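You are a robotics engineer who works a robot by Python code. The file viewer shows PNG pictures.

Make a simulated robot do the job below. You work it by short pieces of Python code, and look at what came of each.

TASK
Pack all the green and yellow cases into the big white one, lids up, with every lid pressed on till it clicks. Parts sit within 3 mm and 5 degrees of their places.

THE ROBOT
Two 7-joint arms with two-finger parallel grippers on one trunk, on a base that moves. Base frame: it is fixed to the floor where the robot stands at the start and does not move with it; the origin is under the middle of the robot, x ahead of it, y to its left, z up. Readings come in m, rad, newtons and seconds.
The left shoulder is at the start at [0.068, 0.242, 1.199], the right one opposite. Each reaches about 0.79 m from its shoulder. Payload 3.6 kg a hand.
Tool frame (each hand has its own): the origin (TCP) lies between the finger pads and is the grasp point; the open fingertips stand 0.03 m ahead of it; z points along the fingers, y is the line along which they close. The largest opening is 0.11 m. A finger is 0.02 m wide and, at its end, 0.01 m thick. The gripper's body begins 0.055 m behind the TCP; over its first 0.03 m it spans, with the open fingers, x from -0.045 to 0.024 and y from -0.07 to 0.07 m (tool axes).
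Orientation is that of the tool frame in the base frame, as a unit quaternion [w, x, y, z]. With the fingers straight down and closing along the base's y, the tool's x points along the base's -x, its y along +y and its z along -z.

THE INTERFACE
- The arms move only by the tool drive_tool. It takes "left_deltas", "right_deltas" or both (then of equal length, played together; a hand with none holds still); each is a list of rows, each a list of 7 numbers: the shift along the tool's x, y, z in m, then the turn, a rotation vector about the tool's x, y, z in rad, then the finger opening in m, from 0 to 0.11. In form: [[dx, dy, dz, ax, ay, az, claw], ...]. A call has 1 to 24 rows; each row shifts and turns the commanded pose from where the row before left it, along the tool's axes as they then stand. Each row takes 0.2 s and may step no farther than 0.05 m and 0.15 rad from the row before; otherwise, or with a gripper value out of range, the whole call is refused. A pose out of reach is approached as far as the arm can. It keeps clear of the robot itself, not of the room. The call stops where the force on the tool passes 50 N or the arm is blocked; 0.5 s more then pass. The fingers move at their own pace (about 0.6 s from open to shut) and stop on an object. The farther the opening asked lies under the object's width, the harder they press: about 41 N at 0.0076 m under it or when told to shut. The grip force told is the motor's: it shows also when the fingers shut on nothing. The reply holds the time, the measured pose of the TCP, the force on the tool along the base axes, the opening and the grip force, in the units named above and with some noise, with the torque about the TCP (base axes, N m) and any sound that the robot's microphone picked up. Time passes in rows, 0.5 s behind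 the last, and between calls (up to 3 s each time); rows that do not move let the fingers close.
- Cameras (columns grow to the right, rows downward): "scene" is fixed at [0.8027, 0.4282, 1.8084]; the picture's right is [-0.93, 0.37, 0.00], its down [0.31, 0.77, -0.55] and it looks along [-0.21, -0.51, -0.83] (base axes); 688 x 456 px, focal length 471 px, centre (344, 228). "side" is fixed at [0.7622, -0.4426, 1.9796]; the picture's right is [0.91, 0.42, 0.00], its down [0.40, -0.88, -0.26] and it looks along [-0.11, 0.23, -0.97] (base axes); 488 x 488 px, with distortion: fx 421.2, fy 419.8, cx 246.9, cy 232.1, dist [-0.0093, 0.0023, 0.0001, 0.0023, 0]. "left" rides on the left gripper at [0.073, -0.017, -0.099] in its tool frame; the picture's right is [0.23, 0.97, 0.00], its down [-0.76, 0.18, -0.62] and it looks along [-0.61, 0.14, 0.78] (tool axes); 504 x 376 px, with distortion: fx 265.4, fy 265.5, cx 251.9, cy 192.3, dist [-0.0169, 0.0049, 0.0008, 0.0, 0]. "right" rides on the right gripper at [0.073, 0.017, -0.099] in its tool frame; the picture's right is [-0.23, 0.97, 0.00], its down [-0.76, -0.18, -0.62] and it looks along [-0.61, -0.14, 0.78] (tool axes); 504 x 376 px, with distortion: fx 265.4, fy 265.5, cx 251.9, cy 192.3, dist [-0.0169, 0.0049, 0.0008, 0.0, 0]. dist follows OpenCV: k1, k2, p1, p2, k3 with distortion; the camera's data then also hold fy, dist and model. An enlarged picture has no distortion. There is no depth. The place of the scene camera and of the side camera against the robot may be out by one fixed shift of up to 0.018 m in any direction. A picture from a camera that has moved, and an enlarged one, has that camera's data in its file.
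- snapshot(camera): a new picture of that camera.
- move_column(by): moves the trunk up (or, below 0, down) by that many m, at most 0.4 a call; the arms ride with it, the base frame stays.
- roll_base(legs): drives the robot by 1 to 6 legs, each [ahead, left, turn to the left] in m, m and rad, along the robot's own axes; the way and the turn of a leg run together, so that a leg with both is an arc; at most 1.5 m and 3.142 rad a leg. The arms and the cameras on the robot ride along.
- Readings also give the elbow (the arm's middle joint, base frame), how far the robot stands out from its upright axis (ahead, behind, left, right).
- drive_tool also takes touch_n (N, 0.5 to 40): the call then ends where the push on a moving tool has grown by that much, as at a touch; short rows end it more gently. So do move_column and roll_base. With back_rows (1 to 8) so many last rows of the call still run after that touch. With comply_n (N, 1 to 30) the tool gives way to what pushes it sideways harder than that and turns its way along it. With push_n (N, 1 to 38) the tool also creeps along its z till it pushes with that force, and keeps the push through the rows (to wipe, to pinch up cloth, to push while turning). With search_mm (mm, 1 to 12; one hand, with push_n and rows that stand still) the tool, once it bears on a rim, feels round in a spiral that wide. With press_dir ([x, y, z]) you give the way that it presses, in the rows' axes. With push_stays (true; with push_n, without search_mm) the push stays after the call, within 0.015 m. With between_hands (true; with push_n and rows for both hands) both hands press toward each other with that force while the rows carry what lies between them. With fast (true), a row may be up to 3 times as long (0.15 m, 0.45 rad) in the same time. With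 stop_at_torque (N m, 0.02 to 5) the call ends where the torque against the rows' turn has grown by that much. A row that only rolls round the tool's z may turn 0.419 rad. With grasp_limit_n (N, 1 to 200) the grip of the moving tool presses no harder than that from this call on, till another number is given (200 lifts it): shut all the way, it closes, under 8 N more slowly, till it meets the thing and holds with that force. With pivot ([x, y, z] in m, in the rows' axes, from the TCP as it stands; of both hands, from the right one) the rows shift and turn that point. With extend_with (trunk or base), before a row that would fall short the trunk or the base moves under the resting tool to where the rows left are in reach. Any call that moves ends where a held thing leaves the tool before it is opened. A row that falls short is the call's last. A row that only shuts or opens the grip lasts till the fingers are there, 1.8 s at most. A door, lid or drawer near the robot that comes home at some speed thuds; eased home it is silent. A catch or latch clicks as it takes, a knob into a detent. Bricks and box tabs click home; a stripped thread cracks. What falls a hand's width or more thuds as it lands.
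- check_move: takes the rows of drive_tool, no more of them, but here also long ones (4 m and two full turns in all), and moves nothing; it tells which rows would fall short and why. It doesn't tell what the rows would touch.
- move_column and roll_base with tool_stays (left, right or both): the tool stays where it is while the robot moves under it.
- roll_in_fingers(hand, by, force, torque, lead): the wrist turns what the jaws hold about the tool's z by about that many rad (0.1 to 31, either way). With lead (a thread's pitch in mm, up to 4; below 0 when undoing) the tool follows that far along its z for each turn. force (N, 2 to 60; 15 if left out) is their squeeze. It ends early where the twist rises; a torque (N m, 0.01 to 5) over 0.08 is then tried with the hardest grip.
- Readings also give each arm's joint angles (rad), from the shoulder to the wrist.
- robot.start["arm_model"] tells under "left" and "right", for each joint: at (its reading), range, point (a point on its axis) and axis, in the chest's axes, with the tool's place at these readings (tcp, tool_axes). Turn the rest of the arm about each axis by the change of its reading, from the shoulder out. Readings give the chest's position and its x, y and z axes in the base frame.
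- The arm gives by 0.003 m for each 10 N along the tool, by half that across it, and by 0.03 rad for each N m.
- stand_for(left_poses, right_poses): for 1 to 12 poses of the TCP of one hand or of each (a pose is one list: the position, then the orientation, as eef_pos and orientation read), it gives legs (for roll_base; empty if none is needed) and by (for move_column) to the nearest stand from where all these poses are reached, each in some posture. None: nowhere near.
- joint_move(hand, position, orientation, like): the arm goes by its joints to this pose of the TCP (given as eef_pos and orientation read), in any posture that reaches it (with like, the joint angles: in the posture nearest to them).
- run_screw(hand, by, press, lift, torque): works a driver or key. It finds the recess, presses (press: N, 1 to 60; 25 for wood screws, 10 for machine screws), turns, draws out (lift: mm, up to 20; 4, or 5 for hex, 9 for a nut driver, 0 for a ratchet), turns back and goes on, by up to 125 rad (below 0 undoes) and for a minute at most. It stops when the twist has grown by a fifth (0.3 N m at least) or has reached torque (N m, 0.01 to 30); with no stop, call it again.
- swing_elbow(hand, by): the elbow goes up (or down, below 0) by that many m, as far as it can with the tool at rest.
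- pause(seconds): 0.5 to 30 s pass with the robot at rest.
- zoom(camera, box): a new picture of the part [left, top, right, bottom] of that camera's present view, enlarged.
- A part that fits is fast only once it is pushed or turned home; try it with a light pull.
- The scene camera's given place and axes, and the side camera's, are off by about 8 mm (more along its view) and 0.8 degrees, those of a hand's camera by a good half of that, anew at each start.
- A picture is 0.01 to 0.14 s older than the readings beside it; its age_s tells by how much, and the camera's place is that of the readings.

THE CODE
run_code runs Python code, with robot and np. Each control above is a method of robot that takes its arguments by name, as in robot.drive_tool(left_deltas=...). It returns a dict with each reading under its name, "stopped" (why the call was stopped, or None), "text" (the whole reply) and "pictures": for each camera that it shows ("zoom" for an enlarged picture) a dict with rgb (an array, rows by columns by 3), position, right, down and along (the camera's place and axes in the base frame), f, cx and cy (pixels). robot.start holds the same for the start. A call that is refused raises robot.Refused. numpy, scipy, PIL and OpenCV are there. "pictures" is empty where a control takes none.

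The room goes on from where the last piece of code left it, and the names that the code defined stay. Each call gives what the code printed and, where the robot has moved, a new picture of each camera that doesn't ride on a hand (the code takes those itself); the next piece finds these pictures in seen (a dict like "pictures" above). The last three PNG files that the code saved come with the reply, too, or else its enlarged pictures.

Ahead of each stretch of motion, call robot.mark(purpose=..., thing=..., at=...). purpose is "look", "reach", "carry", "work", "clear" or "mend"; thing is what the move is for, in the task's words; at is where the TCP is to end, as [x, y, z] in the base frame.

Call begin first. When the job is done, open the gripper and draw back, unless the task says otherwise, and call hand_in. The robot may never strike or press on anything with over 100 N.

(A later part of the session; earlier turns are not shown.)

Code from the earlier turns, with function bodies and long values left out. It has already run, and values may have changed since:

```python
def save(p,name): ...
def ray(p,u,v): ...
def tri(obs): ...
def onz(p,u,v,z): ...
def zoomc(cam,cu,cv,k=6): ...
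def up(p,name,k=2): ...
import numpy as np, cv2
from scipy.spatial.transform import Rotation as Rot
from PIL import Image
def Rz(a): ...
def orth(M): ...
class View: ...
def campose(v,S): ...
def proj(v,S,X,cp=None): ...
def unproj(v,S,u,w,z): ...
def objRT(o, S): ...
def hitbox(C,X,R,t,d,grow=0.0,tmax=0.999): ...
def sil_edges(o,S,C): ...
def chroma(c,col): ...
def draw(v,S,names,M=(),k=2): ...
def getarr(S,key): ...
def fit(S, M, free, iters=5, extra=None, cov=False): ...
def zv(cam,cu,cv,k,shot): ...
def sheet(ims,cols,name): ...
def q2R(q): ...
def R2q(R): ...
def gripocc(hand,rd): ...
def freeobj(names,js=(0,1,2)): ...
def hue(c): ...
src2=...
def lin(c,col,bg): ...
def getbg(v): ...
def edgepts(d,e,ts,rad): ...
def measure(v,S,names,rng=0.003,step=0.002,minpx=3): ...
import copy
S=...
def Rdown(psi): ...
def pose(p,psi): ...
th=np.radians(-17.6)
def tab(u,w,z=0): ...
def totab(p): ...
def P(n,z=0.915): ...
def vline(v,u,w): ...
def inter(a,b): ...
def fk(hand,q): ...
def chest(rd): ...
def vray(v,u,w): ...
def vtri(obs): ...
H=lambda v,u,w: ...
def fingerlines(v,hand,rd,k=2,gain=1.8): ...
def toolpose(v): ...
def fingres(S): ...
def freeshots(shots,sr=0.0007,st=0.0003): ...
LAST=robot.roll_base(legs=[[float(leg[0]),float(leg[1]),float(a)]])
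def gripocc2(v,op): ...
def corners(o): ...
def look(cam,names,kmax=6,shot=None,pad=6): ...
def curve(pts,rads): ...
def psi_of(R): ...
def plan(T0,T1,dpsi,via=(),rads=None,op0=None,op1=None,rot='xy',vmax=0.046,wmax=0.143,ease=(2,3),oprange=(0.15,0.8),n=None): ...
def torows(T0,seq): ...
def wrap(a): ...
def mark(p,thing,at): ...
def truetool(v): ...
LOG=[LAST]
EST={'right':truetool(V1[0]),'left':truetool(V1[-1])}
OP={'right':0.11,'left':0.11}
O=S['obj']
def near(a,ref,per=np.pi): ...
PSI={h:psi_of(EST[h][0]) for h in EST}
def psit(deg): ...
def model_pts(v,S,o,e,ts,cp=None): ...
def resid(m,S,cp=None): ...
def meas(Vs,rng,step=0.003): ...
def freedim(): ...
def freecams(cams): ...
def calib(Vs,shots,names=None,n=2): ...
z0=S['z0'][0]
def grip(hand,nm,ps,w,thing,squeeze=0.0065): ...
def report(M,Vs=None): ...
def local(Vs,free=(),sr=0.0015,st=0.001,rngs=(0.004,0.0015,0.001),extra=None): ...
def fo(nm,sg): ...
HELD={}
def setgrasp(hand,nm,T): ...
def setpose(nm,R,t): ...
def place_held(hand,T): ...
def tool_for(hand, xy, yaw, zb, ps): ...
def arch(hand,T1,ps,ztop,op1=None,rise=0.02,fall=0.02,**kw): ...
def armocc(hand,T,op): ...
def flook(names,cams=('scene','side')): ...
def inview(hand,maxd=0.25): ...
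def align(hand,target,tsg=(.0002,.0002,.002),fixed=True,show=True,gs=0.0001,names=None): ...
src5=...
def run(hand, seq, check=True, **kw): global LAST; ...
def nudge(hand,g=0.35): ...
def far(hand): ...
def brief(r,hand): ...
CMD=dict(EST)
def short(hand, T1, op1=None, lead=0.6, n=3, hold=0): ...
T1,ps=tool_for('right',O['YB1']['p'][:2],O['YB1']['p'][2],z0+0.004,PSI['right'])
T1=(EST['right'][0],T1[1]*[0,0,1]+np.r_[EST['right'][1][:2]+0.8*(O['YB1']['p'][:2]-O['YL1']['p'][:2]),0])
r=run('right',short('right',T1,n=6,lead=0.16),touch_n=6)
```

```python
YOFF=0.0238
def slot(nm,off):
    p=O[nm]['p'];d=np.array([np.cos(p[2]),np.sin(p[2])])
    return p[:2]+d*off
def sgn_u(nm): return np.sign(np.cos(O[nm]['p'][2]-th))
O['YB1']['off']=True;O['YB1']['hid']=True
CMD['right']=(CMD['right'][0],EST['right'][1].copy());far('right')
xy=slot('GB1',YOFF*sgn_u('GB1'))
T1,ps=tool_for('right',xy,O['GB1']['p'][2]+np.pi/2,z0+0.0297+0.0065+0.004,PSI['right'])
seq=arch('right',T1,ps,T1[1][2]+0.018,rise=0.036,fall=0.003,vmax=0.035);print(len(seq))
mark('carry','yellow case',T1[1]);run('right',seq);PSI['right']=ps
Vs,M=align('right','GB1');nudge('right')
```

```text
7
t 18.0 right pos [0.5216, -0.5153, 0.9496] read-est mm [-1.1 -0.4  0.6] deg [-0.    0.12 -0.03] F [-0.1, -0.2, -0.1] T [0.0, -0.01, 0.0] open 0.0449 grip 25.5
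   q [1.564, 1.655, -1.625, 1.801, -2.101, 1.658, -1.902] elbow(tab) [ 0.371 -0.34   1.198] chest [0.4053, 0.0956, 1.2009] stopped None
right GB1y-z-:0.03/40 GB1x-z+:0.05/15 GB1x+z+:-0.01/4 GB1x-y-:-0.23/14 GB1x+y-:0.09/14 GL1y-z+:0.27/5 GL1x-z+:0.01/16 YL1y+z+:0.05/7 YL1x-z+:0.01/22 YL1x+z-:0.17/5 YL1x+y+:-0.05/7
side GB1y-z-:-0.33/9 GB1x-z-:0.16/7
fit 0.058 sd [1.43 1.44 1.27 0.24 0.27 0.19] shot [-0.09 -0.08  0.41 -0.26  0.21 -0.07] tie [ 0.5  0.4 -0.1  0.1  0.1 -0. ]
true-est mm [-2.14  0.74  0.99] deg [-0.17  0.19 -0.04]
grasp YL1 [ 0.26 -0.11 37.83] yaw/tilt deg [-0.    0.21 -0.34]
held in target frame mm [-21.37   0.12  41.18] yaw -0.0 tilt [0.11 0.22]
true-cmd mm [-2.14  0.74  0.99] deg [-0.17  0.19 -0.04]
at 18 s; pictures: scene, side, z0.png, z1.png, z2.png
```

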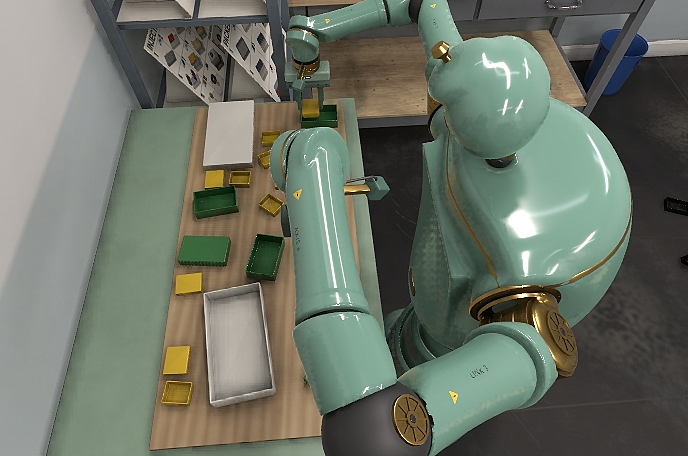

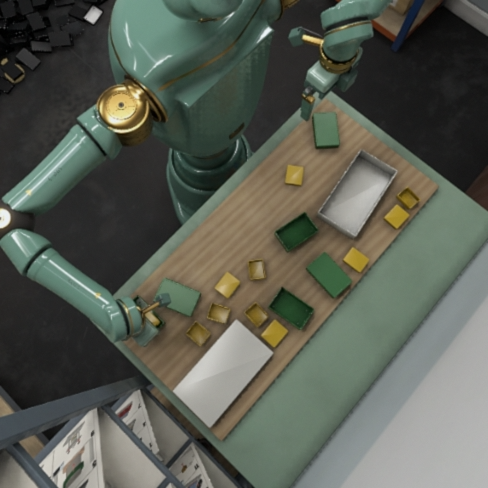

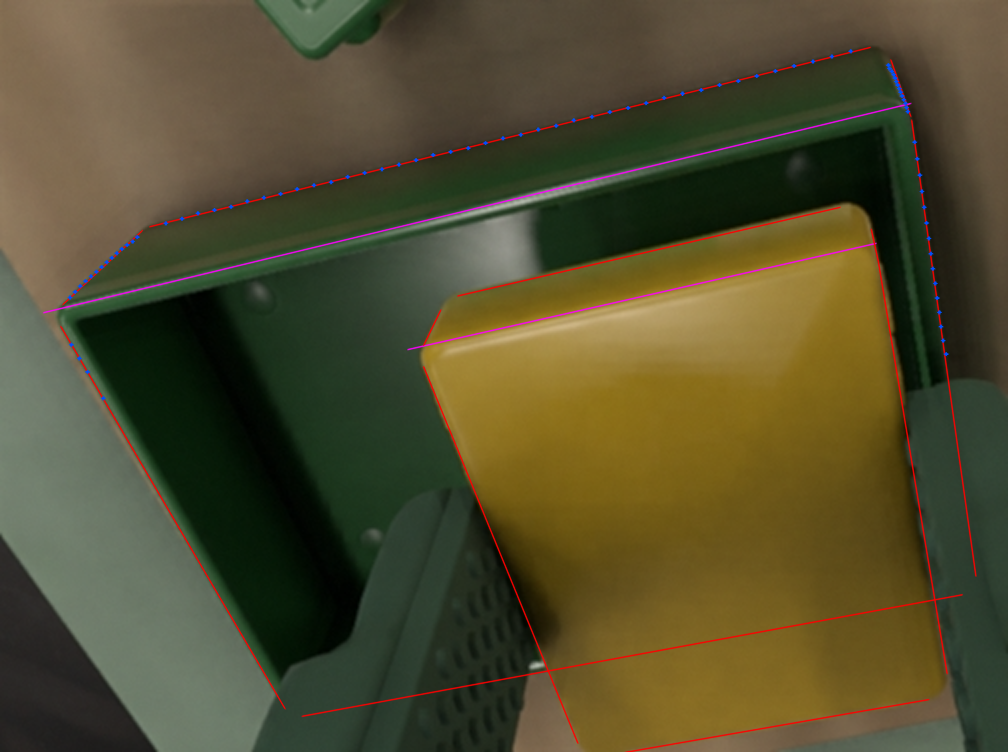

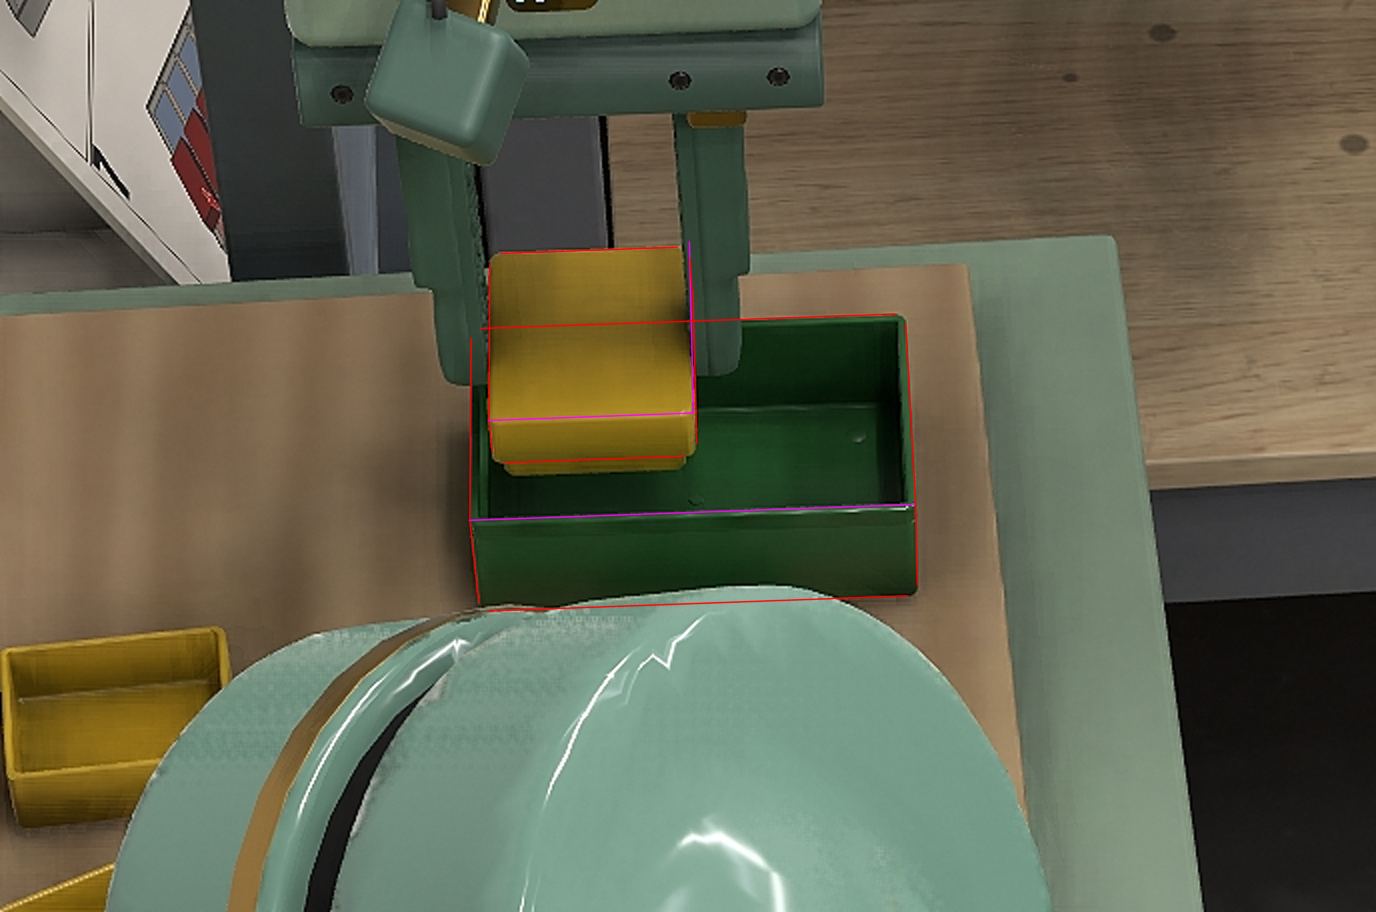

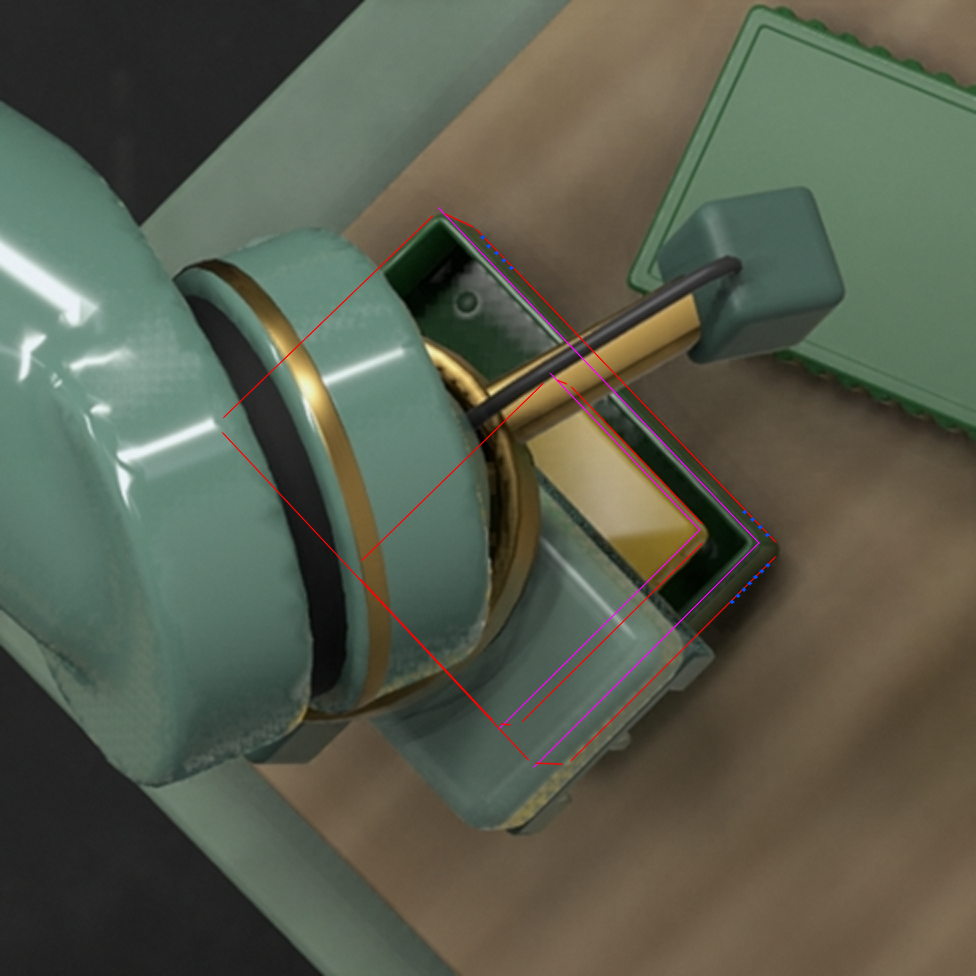

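```python
v=[v for v in Vs if v.cam=='right' and v.names==['GB1']][0];Rt,tt=objRT(O['GB1'],S)
for u,w in[(77,320),(886,127),(58,320),(908,120)]: print((Rt.T@(unproj(v,S,u/2-.25,w/2-.25,z0+0.0285)-tt)*1e3).round(1))
def lower(hand,xy,yaw,tipz,thing,n=5,touch=3):
    nm,Rg,tg=HELD[hand];T1,ps=tool_for(hand,xy,yaw,tipz+0.03-tg[2],PSI[hand])
    # keep the present tilt: the joints do not follow such small turns
    R1=Rz(ps-PSI[hand]-(psi_of(EST[hand][0])-wrap(PSI[hand])+np.pi)%(2*np.pi)+np.pi)@EST[hand][0]
    R1=Rz(wrap(psi_of(T1[0])-psi_of(EST[hand][0])))@EST[hand][0]
    c=tg+Rg@np.array([0,0,0.004]);t1=np.r_[np.array(xy)-(R1@c)[:2],tipz+0.03]
    mark('carry',thing,t1);r=run(hand,short(hand,(R1,t1),n=n,lead=0.4),touch_n=touch);PSI[hand]=ps;return r
r=lower('right',slot('GB1',YOFF*sgn_u('GB1')),O['GB1']['p'][2]+np.pi/2,z0+0.0297+0.0008,'yellow case')
Vs,M=align('right','GB1',fixed=False)
```

```text
[ 48.  -30.   28.5]
[-47.8 -30.   28.5]
[ 50.2 -30.5  28.5]
[-50.2 -30.1  28.5]
t 20.1 right pos [0.5243, -0.5157, 0.9326] read-est mm [ 1.4 -0.8  1.1] deg [ 0.17 -0.07  0.01] F [-0.1, 0.1, -0.5] T [0.02, -0.03, 0.03] open 0.0449 grip 25.3
   q [1.532, 1.63, -1.651, 1.773, -2.079, 1.585, -1.874] elbow(tab) [ 0.374 -0.341  1.195] chest [0.4053, 0.0955, 1.2009] stopped None
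right GB1y-z-:0.00/40 GB1x-z+:0.05/11 GB1x-y-:-0.24/14 GB1x+y-:0.00/14 GL1y-z-:0.08/5 GL1x-z+:0.03/16 GL1x-y-:-0.04/5 YL1y+z+:0.03/2 YL1x-z+:0.02/22 YL1x+y+:-0.02/3
fit 0.049 sd [1.44 1.45 1.29 0.26 0.27 0.43] shot [ 0.03 -0.52 -0.35  0.21  0.04 -1.64] tie [-0.5 -0.4  0.5 -0.  -0.  -0.3]
true-est mm [ 0.55 -1.56 -0.13] deg [-0.04 -0.03  0.04]
grasp YL1 [ 0.2  -0.14 37.78] yaw/tilt deg [-0.03  0.21 -0.33]
held in target frame mm [-24.72   1.39  22.59] yaw 0.07 tilt [0.08 0.25]
at 20 s; pictures: scene, side, z0.png
```

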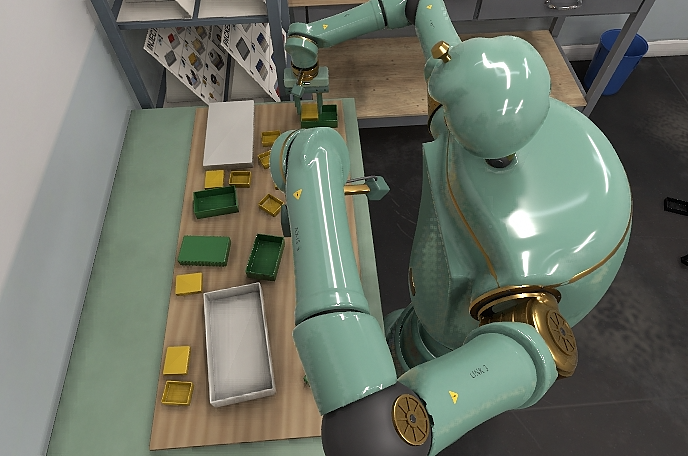

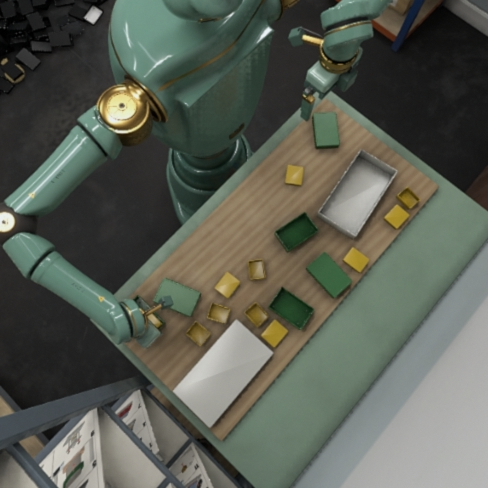

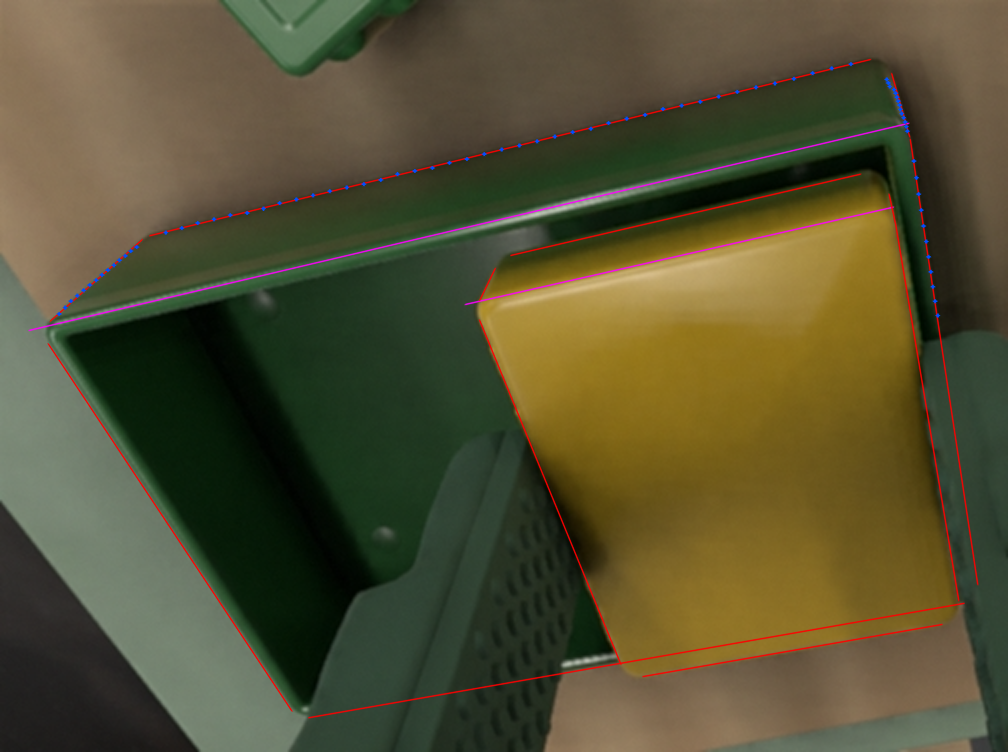

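```python
def release(hand,op):
    R,t=EST[hand];return [(R,t,op),(R,t,op)]
def goto_lid(hand,nm,psd,op,thing,pre=None,clear=0.05,hov=0.010):
    o=O[nm];ps=near(o['p'][2],psit(psd),np.pi/2);tg=np.array([*o['p'][:2],z0+S['dim'][o['t']][2]+hov+0.03])
    far(hand);seq=[]
    if pre is not None:
        seq=release(hand,pre);OP[hand]=pre
    zt=max(z0+0.03+clear+0.012,EST[hand][1][2]+0.03,tg[2]+0.035)
    seq+=arch(hand,(Rdown(ps),tg),ps,zt,op1=op,rise=0.012,fall=0.018)
    print(len(seq))
    if pre is not None:
        mark('clear',HELDNAME[hand],EST[hand][1]);run(hand,seq[:2]);seq=seq[2:]
    mark('reach',thing,tg);r=run(hand,seq);PSI[hand]=ps;return r
def locate(hand,nm,show=True):
    names=inview(hand);Vh=look(hand,names);F=[]
    for n in names:F+=fo(n,(.0003,.0003,.003) if n==nm else (.00015,.00015,.0015))
    local(Vh,rngs=(0.004,0.002));M,e,sd=local(Vh,F,rngs=(0.0012,));report(M)
    T=truetool(Vh[0]);print('fit',round(e*1e3,3),'sd',(sd[:6]*1e3).round(2),'shot',(S['shot'][Vh[0].shot]*1e3).round(2));EST[hand]=T
    if show: Image.fromarray(draw([v for v in Vh if v.names==[nm]][0],S,[nm],M,k=2)).save('z0.png')
    return Vh,M
def seat(nm,cont,dz):
    O[nm]['p'][3:]=[dz,0,0];O[nm]['within']=[cont];O[nm]['toponly']=True
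def inframe(nm,cont):
    Rt,tt=objRT(O[cont],S);Ro,to=objRT(O[nm],S);print(nm,'in',cont,(Rt.T@(to-tt)*1e3).round(2),'yaw',np.degrees(wrap(4*(O[nm]['p'][2]-O[cont]['p'][2]))/4).round(2),'tilt',np.degrees(O[nm]['p'][4:]).round(2))
def checkin(nm,cont,z=False,k=1):
    Vs=flook([nm,cont]);F=fo(nm,(.003,.003,.05)+((.003,) if z else ()))+fo(cont,(.002,.002,.03))
    M,e,sd=local(Vs,F,rngs=(0.003,0.0015));report(M);inframe(nm,cont);print((sd*1e3).round(2))
    sheet([draw(v,S,[nm,cont],M,k=2) for v in Vs if v.names==[cont]],2,'c.png');Image.open('c.png').save('z1.png')
HELDNAME={'right':'yellow case'}
goto_lid('right','YL2',-85,0.062,'yellow lid',pre=0.053);HELD.pop('right')
seat('YL1','GB1',0.0087)
Vh,M=locate('right','YL2');nudge('right')
checkin('YL1','GB1',z=True)
```

```text
11
t 21.0 right pos [0.5246, -0.5156, 0.9329] read-est mm [ 0.3 -0.3  2.1] deg [ 0.06  0.06 -0.02] F [-0.14, 0.03, 0.01] T [0.04, 0.04, 0.0] open 0.053 grip 0.1
   q [1.532, 1.63, -1.649, 1.772, -2.079, 1.587, -1.874] elbow(tab) [ 0.377 -0.34   1.196] chest [0.4053, 0.0955, 1.2008] stopped None
t 23.2 right pos [0.6605, -0.3382, 0.9251] read-est mm [-0.8 -0.3 -0.2] deg [-0.02 -0.16  0.18] F [0.2, 0.5, -1.0] T [-0.01, -0.02, 0.02] open 0.0618 grip 0.2
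   q [1.522, 1.166, -1.625, 1.972, -2.234, 1.669, -1.353] elbow(tab) [ 0.516 -0.304  1.174] chest [0.4043, 0.0953, 1.2013] stopped None
GL1x+z-:0.07/25 YB3y+z-:0.01/20 YB3x-z+:0.01/13 YB3x-y+:-0.05/9 YL2y-z+:0.20/3 YL2y+z+:0.14/27 YL2x-z+:0.06/22 YL2x+z-:0.22/11 YL2x+y-:0.09/7 YL2x+y+:-0.01/7 YB4y+z+:0.01/11 YB4x-z+:0.01/6 YB5y-z-:0.02/17 YB5y+z+:-0.01/25 YB5x-z+:-0.02/8 YB5x+z-:0.02/20 YB5x-y-:-0.13/4 YB5x+y+:-0.07/9 YL3x-y+:-0.01/7
fit 0.037 sd [1.31 0.99 0.83 0.2  0.2  0.18] shot [-0.84 -2.26 -0.71 -0.05  0.3  -0.7 ]
true-cmd mm [-1.4   0.5  -0.03] deg [-0.19 -0.21  0.11]
YL1y+z+:0.00/27 YL1x-z+:0.00/22 GB1y-z-:-0.24/40 GB1y+z+:-0.01/40 GB1x-z-:0.04/32 GB1x+z+:-0.07/32 GB1x-y+:-0.45/14 GB1x+y-:-0.11/14
YL1 in GB1 [-23.35   3.22   9.23] yaw 0.43 tilt [0. 0.]
[0.74 0.24 7.02 2.9  0.11 0.08 2.75]
at 23 s; pictures: scene, side, z0.png
```

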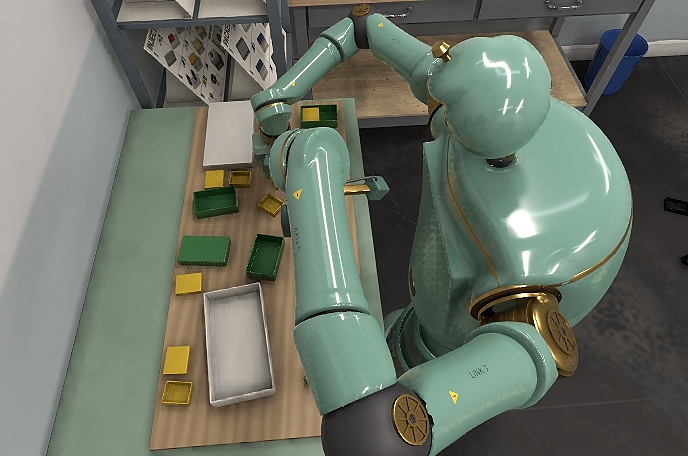

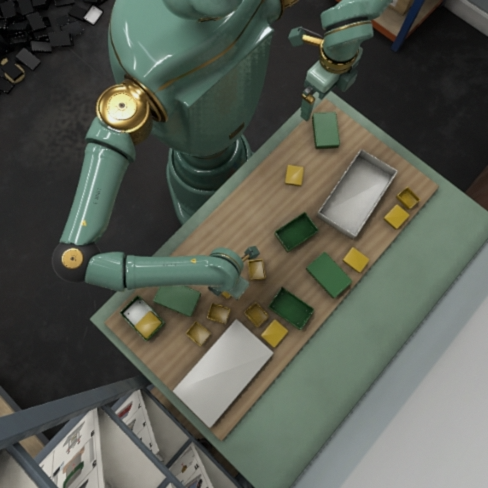

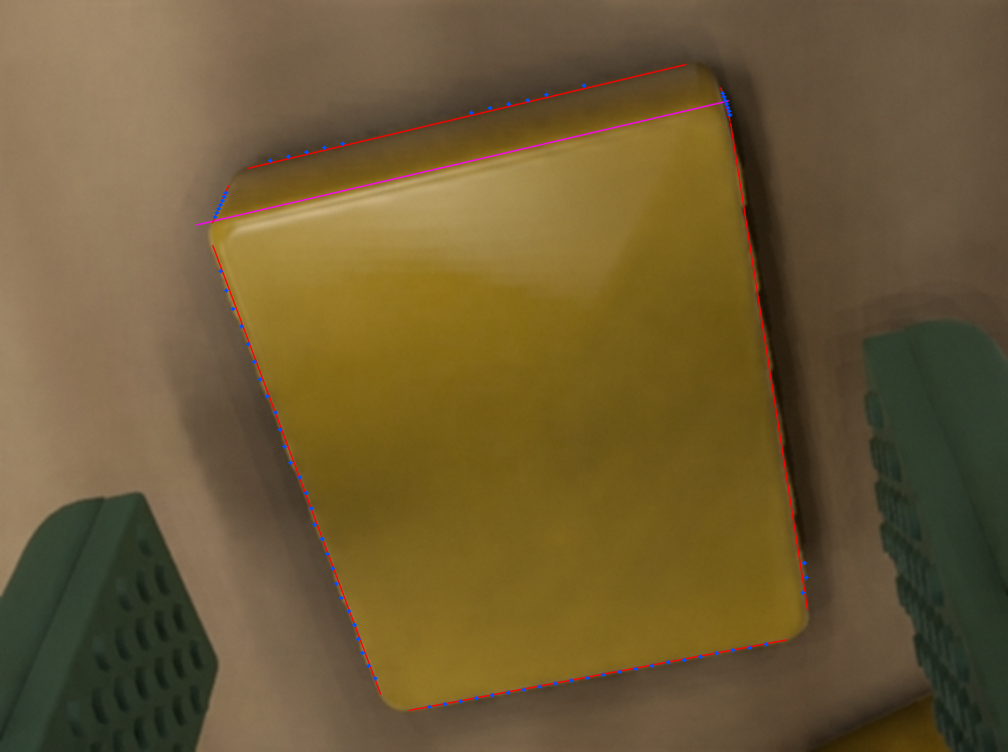

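View /workdir/runs/start0/z1.png

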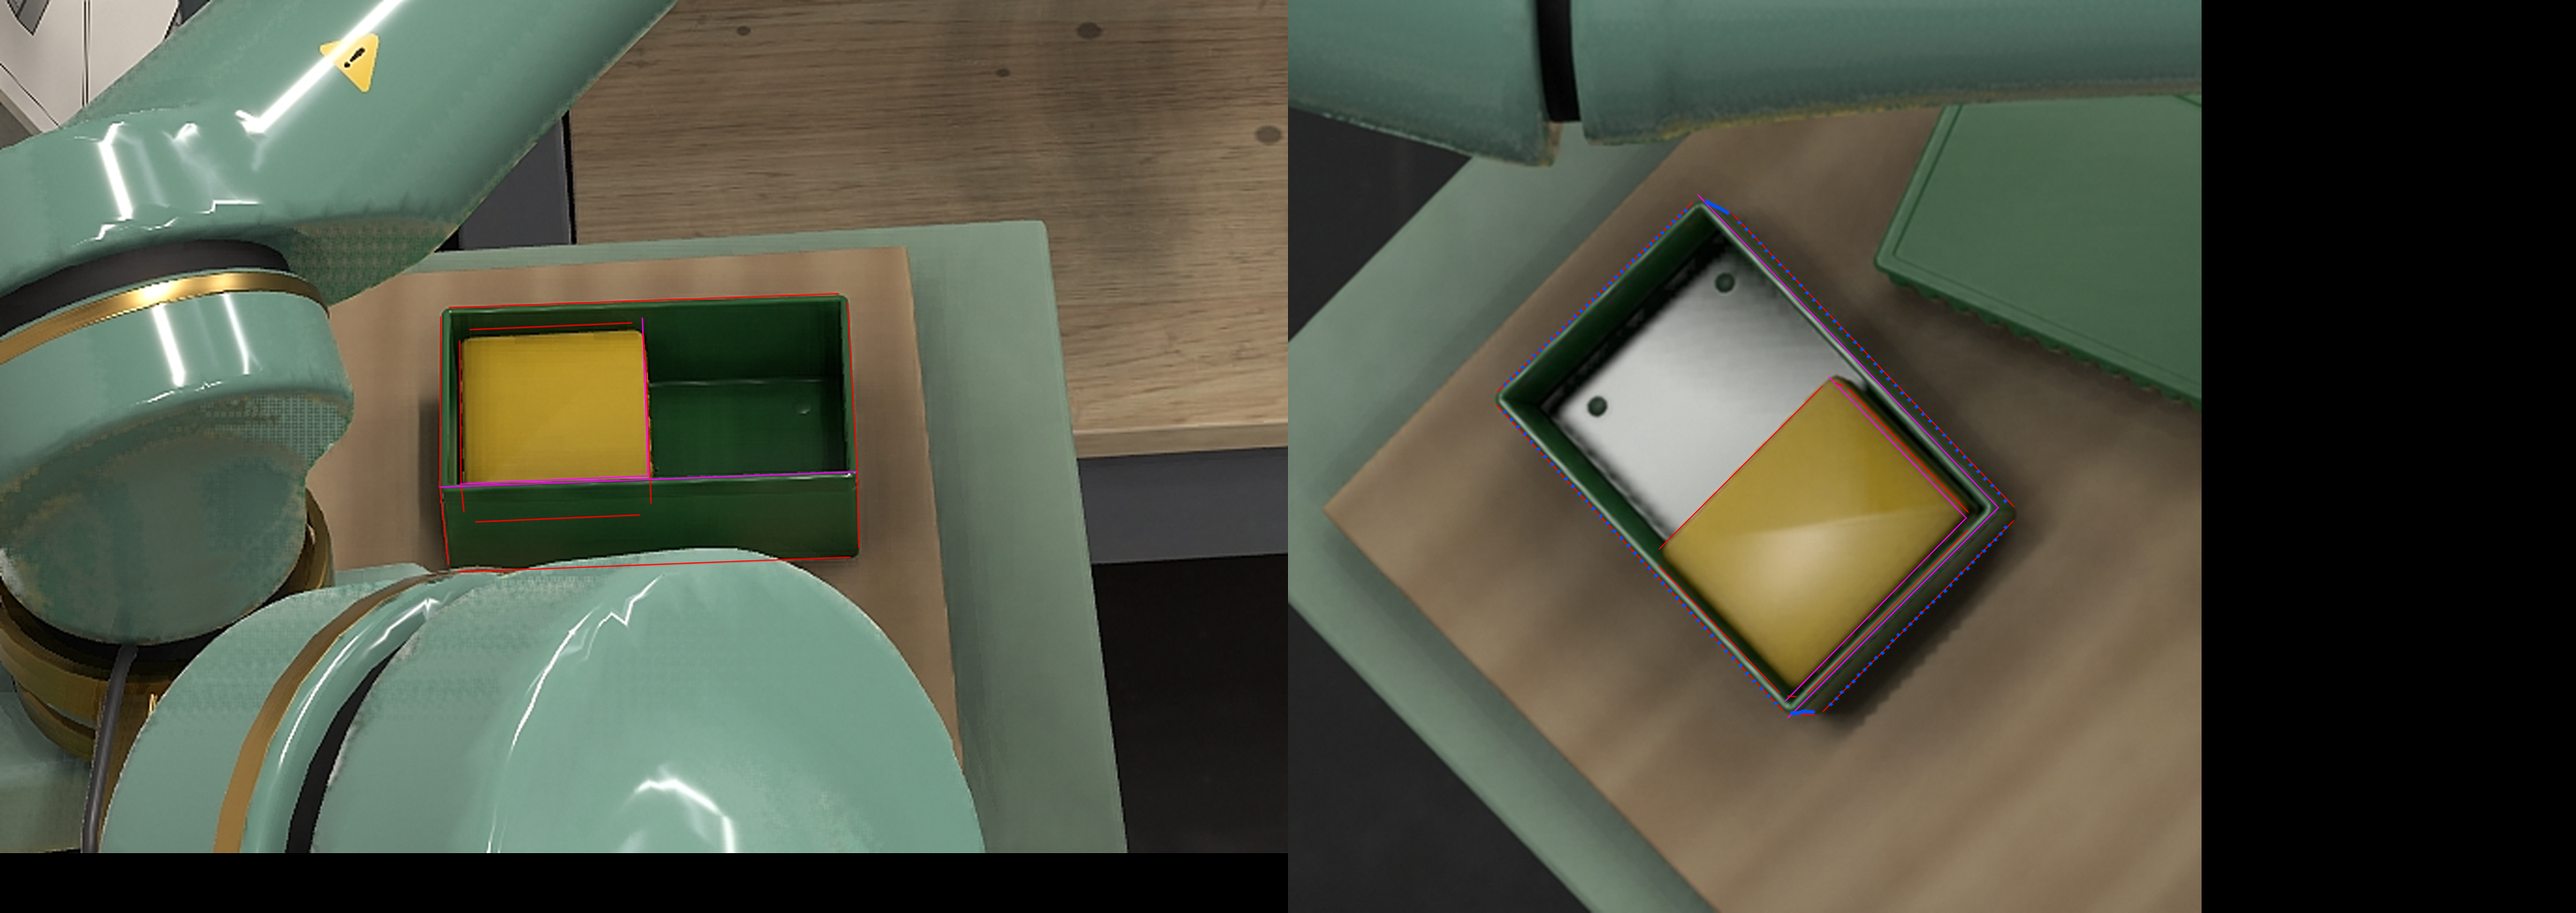

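```python
INNER={'gb':(0.0958,0.060),'wb':(0.2223,0.1135)}
s=src2.replace("col=o['t'][0]","col=o.get('col',o['t'][0])")
s=s.replace("    elif col=='g': q=bg[0]*s-(r-g)","    elif col=='g': q=bg[0]*s-(r-g)\n    elif col=='Y': q=r-b-0.05*s\n    elif col=='G': q=g-r")
s=s.replace("{'y':0.12,'g':0.07,'w':0.09}","{'y':0.12,'g':0.07,'w':0.09,'Y':0.25,'G':0.08}").replace("{'y':0.06,'g':0.04,'w':0.04}","{'y':0.06,'g':0.04,'w':0.04,'Y':0.12,'G':0.04}")
s=s.replace("3.0 if o2['t'][0]==col else 0.999","3.0 if o2['t'][0]==col.lower() else 0.999")
s=s.replace("            for (R2,t2,d2) in getattr(v,'occ',[]):","""            for n_ in o.get('within',()):
                R2,t2=objRT(S['obj'][n_],S);ty=S['obj'][n_]['t'];hz=t2[2]+S['dim'][ty][2]-0.001
                Y=(cp[1]+(X-cp[1])*((hz-cp[1][2])/(X[:,2]-cp[1][2]))[:,None]-t2)@R2
                ok&=(X[:,2]>hz)|((abs(Y[:,0])<INNER[ty][0]/2-0.0007)&(abs(Y[:,1])<INNER[ty][1]/2-0.0007))
            for (R2,t2,d2) in getattr(v,'occ',[]):""")
s=s[:s.index('def resid')];open('vis2.py','w').write(s);exec(s)
def seat(nm,cont,dz):
    O[nm]['p'][3:]=[dz,0,0];O[nm]['within']=[cont];O[nm]['col']=O[nm]['t'][0].upper()
def crop(v,nms,M,box,k=3,size=240):
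    uv,_=proj(v,S,corners(O[box]).mean(0));im=draw(v,S,nms,M,k=k);c=np.round(uv[0]*k).astype(int)
    h=size*k//2+60;im=cv2.copyMakeBorder(im,h,h,h,h,cv2.BORDER_CONSTANT);return im[c[1]:c[1]+2*h,c[0]:c[0]+2*h]
def checkin(nms,cont,z=False,out='z1.png',k=3,size=240):
    Vs=flook(nms+[cont]);F=fo(cont,(.002,.002,.03))
    for nm in nms:F+=fo(nm,(.003,.003,.05)+((.003,) if z else ()))
    M,e,sd=local(Vs,F,rngs=(0.003,0.0015));report(M)
    for nm in nms:inframe(nm,cont)
    print((sd*1e3).round(2))
    sheet([crop(v,nms+[cont],M,cont,k,size) for v in Vs if v.names==[cont]],2,out)
O['YL1'].pop('toponly');seat('YL1','GB1',0.0087);O['YL1']['p'][:2]=slot('GB1',YOFF*sgn_u('GB1'))
checkin(['YL1'],'GB1')
DEPTH=0.0055
grip('right','YL2',near(O['YL2']['p'][2],PSI['right']),0.0458,'yellow lid')
def gripped(hand,nm):
    names=inview(hand);Vh=look(hand,names);F=[]
    for n in names:F+=fo(n,(.002,.002,.03) if n==nm else (.00015,.00015,.0015))
    local(Vh,fo(nm,(.002,.002,.03)),rngs=(0.004,0.002));M,e,sd=local(Vh,F,rngs=(0.0012,));report(M)
    T=truetool(Vh[0]);print('fit',round(e*1e3,3),'sd',(sd[:6]*1e3).round(2),'shot',(S['shot'][Vh[0].shot]*1e3).round(2));EST[hand]=T
    Image.fromarray(draw([v for v in Vh if v.names==[nm]][0],S,[nm],M,k=2)).save('z0.png');setgrasp(hand,nm,T);nudge(hand);return Vh
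Vh2=gripped('right','YL2')
```

```text
YL1y+z+:0.00/27 YL1x-z+:0.08/19 YL1x+z-:-0.12/22 GB1y-z-:-0.24/40 GB1y+z+:-0.02/40 GB1x-z-:0.01/32 GB1x+z+:-0.08/32 GB1x-y+:-0.45/14 GB1x+y-:-0.12/14
YL1 in GB1 [-23.33   1.8    8.7 ] yaw 1.09 tilt [0. 0.]
[0.11 0.08 2.75 0.12 0.11 6.9 ]
t 25.5 right pos [0.6623, -0.3391, 0.9103] read-est mm [ 1.  -1.2  0.5] deg [ 0.22  0.46 -0.33] F [-0.08, -0.07, 0.0] T [0.02, 0.01, 0.01] open 0.0451 grip 24.1
   q [1.491, 1.148, -1.63, 1.937, -2.232, 1.639, -1.344] elbow(tab) [ 0.519 -0.304  1.164] chest [0.4043, 0.0952, 1.2014] stopped None
GL1x+z-:0.06/12 YB3y+z-:0.03/14 YB3x-y+:-0.02/9 YL2y+z+:0.10/12 YL2x-z+:0.09/22 YL2x+z-:0.38/5 YL2x+y-:0.33/4 YL2x+y+:0.03/7 YB4y+z+:0.01/11 YB4x-z+:0.01/6 YB5y-z-:-0.13/19 YB5y+z+:-0.06/25 YB5x+z-:0.03/20 YB5x+y+:0.01/9
fit 0.059 sd [1.37 1.17 1.   0.21 0.2  0.21] shot [-1.61 -1.37 -0.8  -0.74 -0.49  0.07]
grasp YL2 [-0.12 -0.22 39.73] yaw/tilt deg [-0.07  0.07 -0.41]
true-cmd mm [-0.2  -0.7   0.86] deg [ 0.04  0.25 -0.26]
at 26 s; pictures: scene, side, z1.png, z0.png
```

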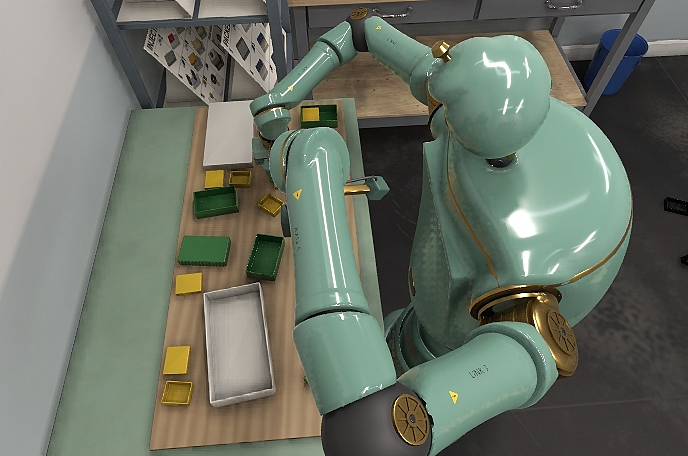

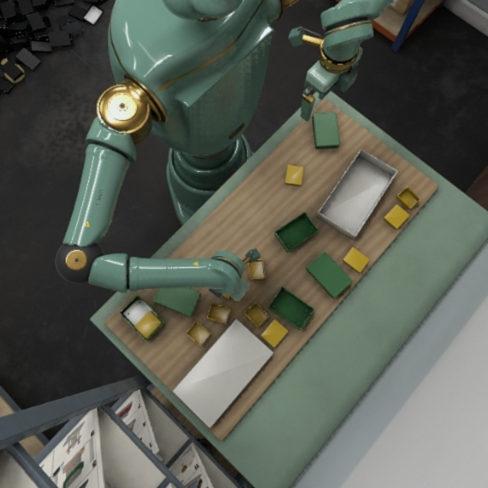

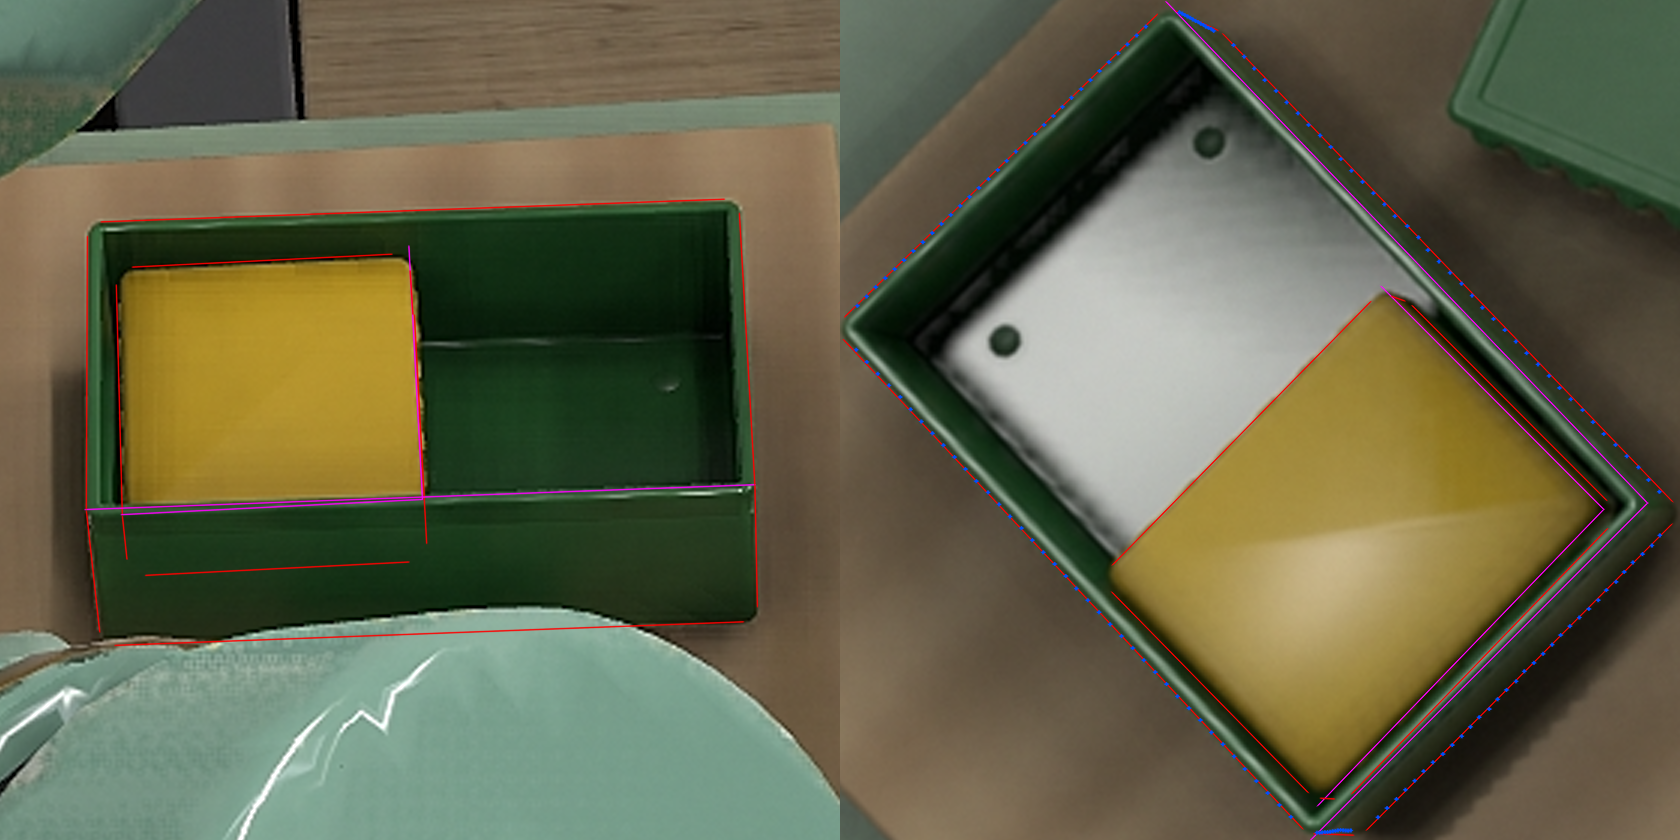

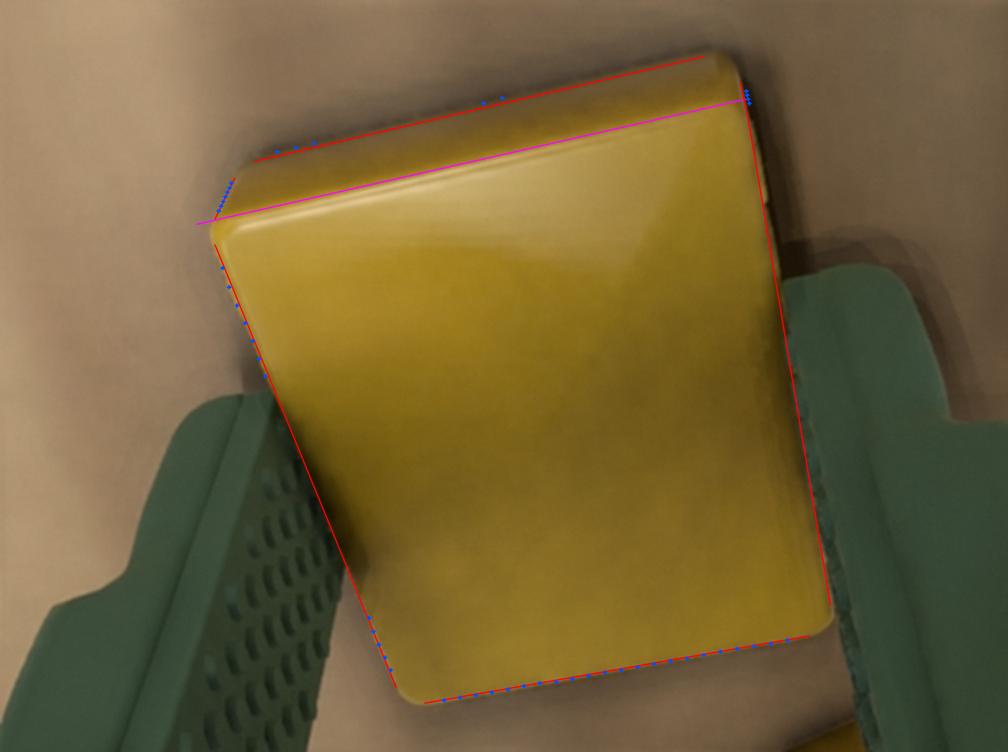

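```python
def over(hand,target,psd,thing,gap=0.004,xy=None,yaw=None,under=0.0,clear=0.045,rise=0.022,**kw):
    far(hand);o=O[target];nm,Rg,tg=HELD[hand]
    T1,ps=tool_for(hand,o['p'][:2] if xy is None else xy,o['p'][2] if yaw is None else yaw,z0+S['dim'][o['t']][2]+under+gap,psit(psd))
    zt=max(z0+clear+under+tg[2]+0.012,T1[1][2]+0.035)
    seq=arch(hand,T1,ps,zt,rise=rise,fall=0.018,**kw);print(len(seq))
    mark('carry',thing,T1[1]);r=run(hand,seq);PSI[hand]=ps;return r
over('right','YB2',-176,'yellow lid')
Vs,M=align('right','YB2');nudge('right')
```

```text
15
t 29.0 right pos [0.6486, -0.4836, 0.9339] read-est mm [ 1.5 -1.3  0.2] deg [ 0.13 -0.35 -0.29] F [0.5, 0.4, -0.7] T [0.0, -0.02, -0.02] open 0.0451 grip 24.7
   q [1.408, 1.274, -1.433, 1.581, -2.168, 1.7, -0.288] elbow(tab) [ 0.48  -0.319  1.166] chest [0.4042, 0.0952, 1.2014] stopped None
right GB1x-z-:-0.05/3 GB1x-y+:-0.02/9 GL1y-z-:-0.13/6 GL1x+z-:0.12/2 YB3y-z-:0.31/12 YB3y+z+:0.03/25 YB3x+z-:0.13/20 YB3x+y+:-0.14/9 YL2y-z+:0.37/6 YL2y+z+:0.13/11 YL2x-z+:0.05/14 YL2x+y-:-0.09/2 YL2x+y+:0.12/7 YB5y+z-:0.02/11 YB5x+y+:-0.01/9
fit 0.079 sd [1.3  1.25 0.92 0.28 0.3  0.22] shot [ 0.08  0.02  0.73 -0.53  0.19 -0.95] tie [ 0.1 -0.2  1.4 -0.3 -0.   0.3]
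true-est mm [ 0.62 -0.73 -0.17] deg [ 0.19 -0.29 -0.09]
grasp YL2 [-0.11 -0.21 39.59] yaw/tilt deg [-0.05  0.07 -0.38]
held in target frame mm [-0.95  0.39 23.02] yaw -0.12 tilt [ 0.28 -0.23]
true-cmd mm [ 0.62 -0.73 -0.17] deg [ 0.19 -0.29 -0.09]
at 29 s; pictures: scene, side, z0.png, z1.png, z2.png
```

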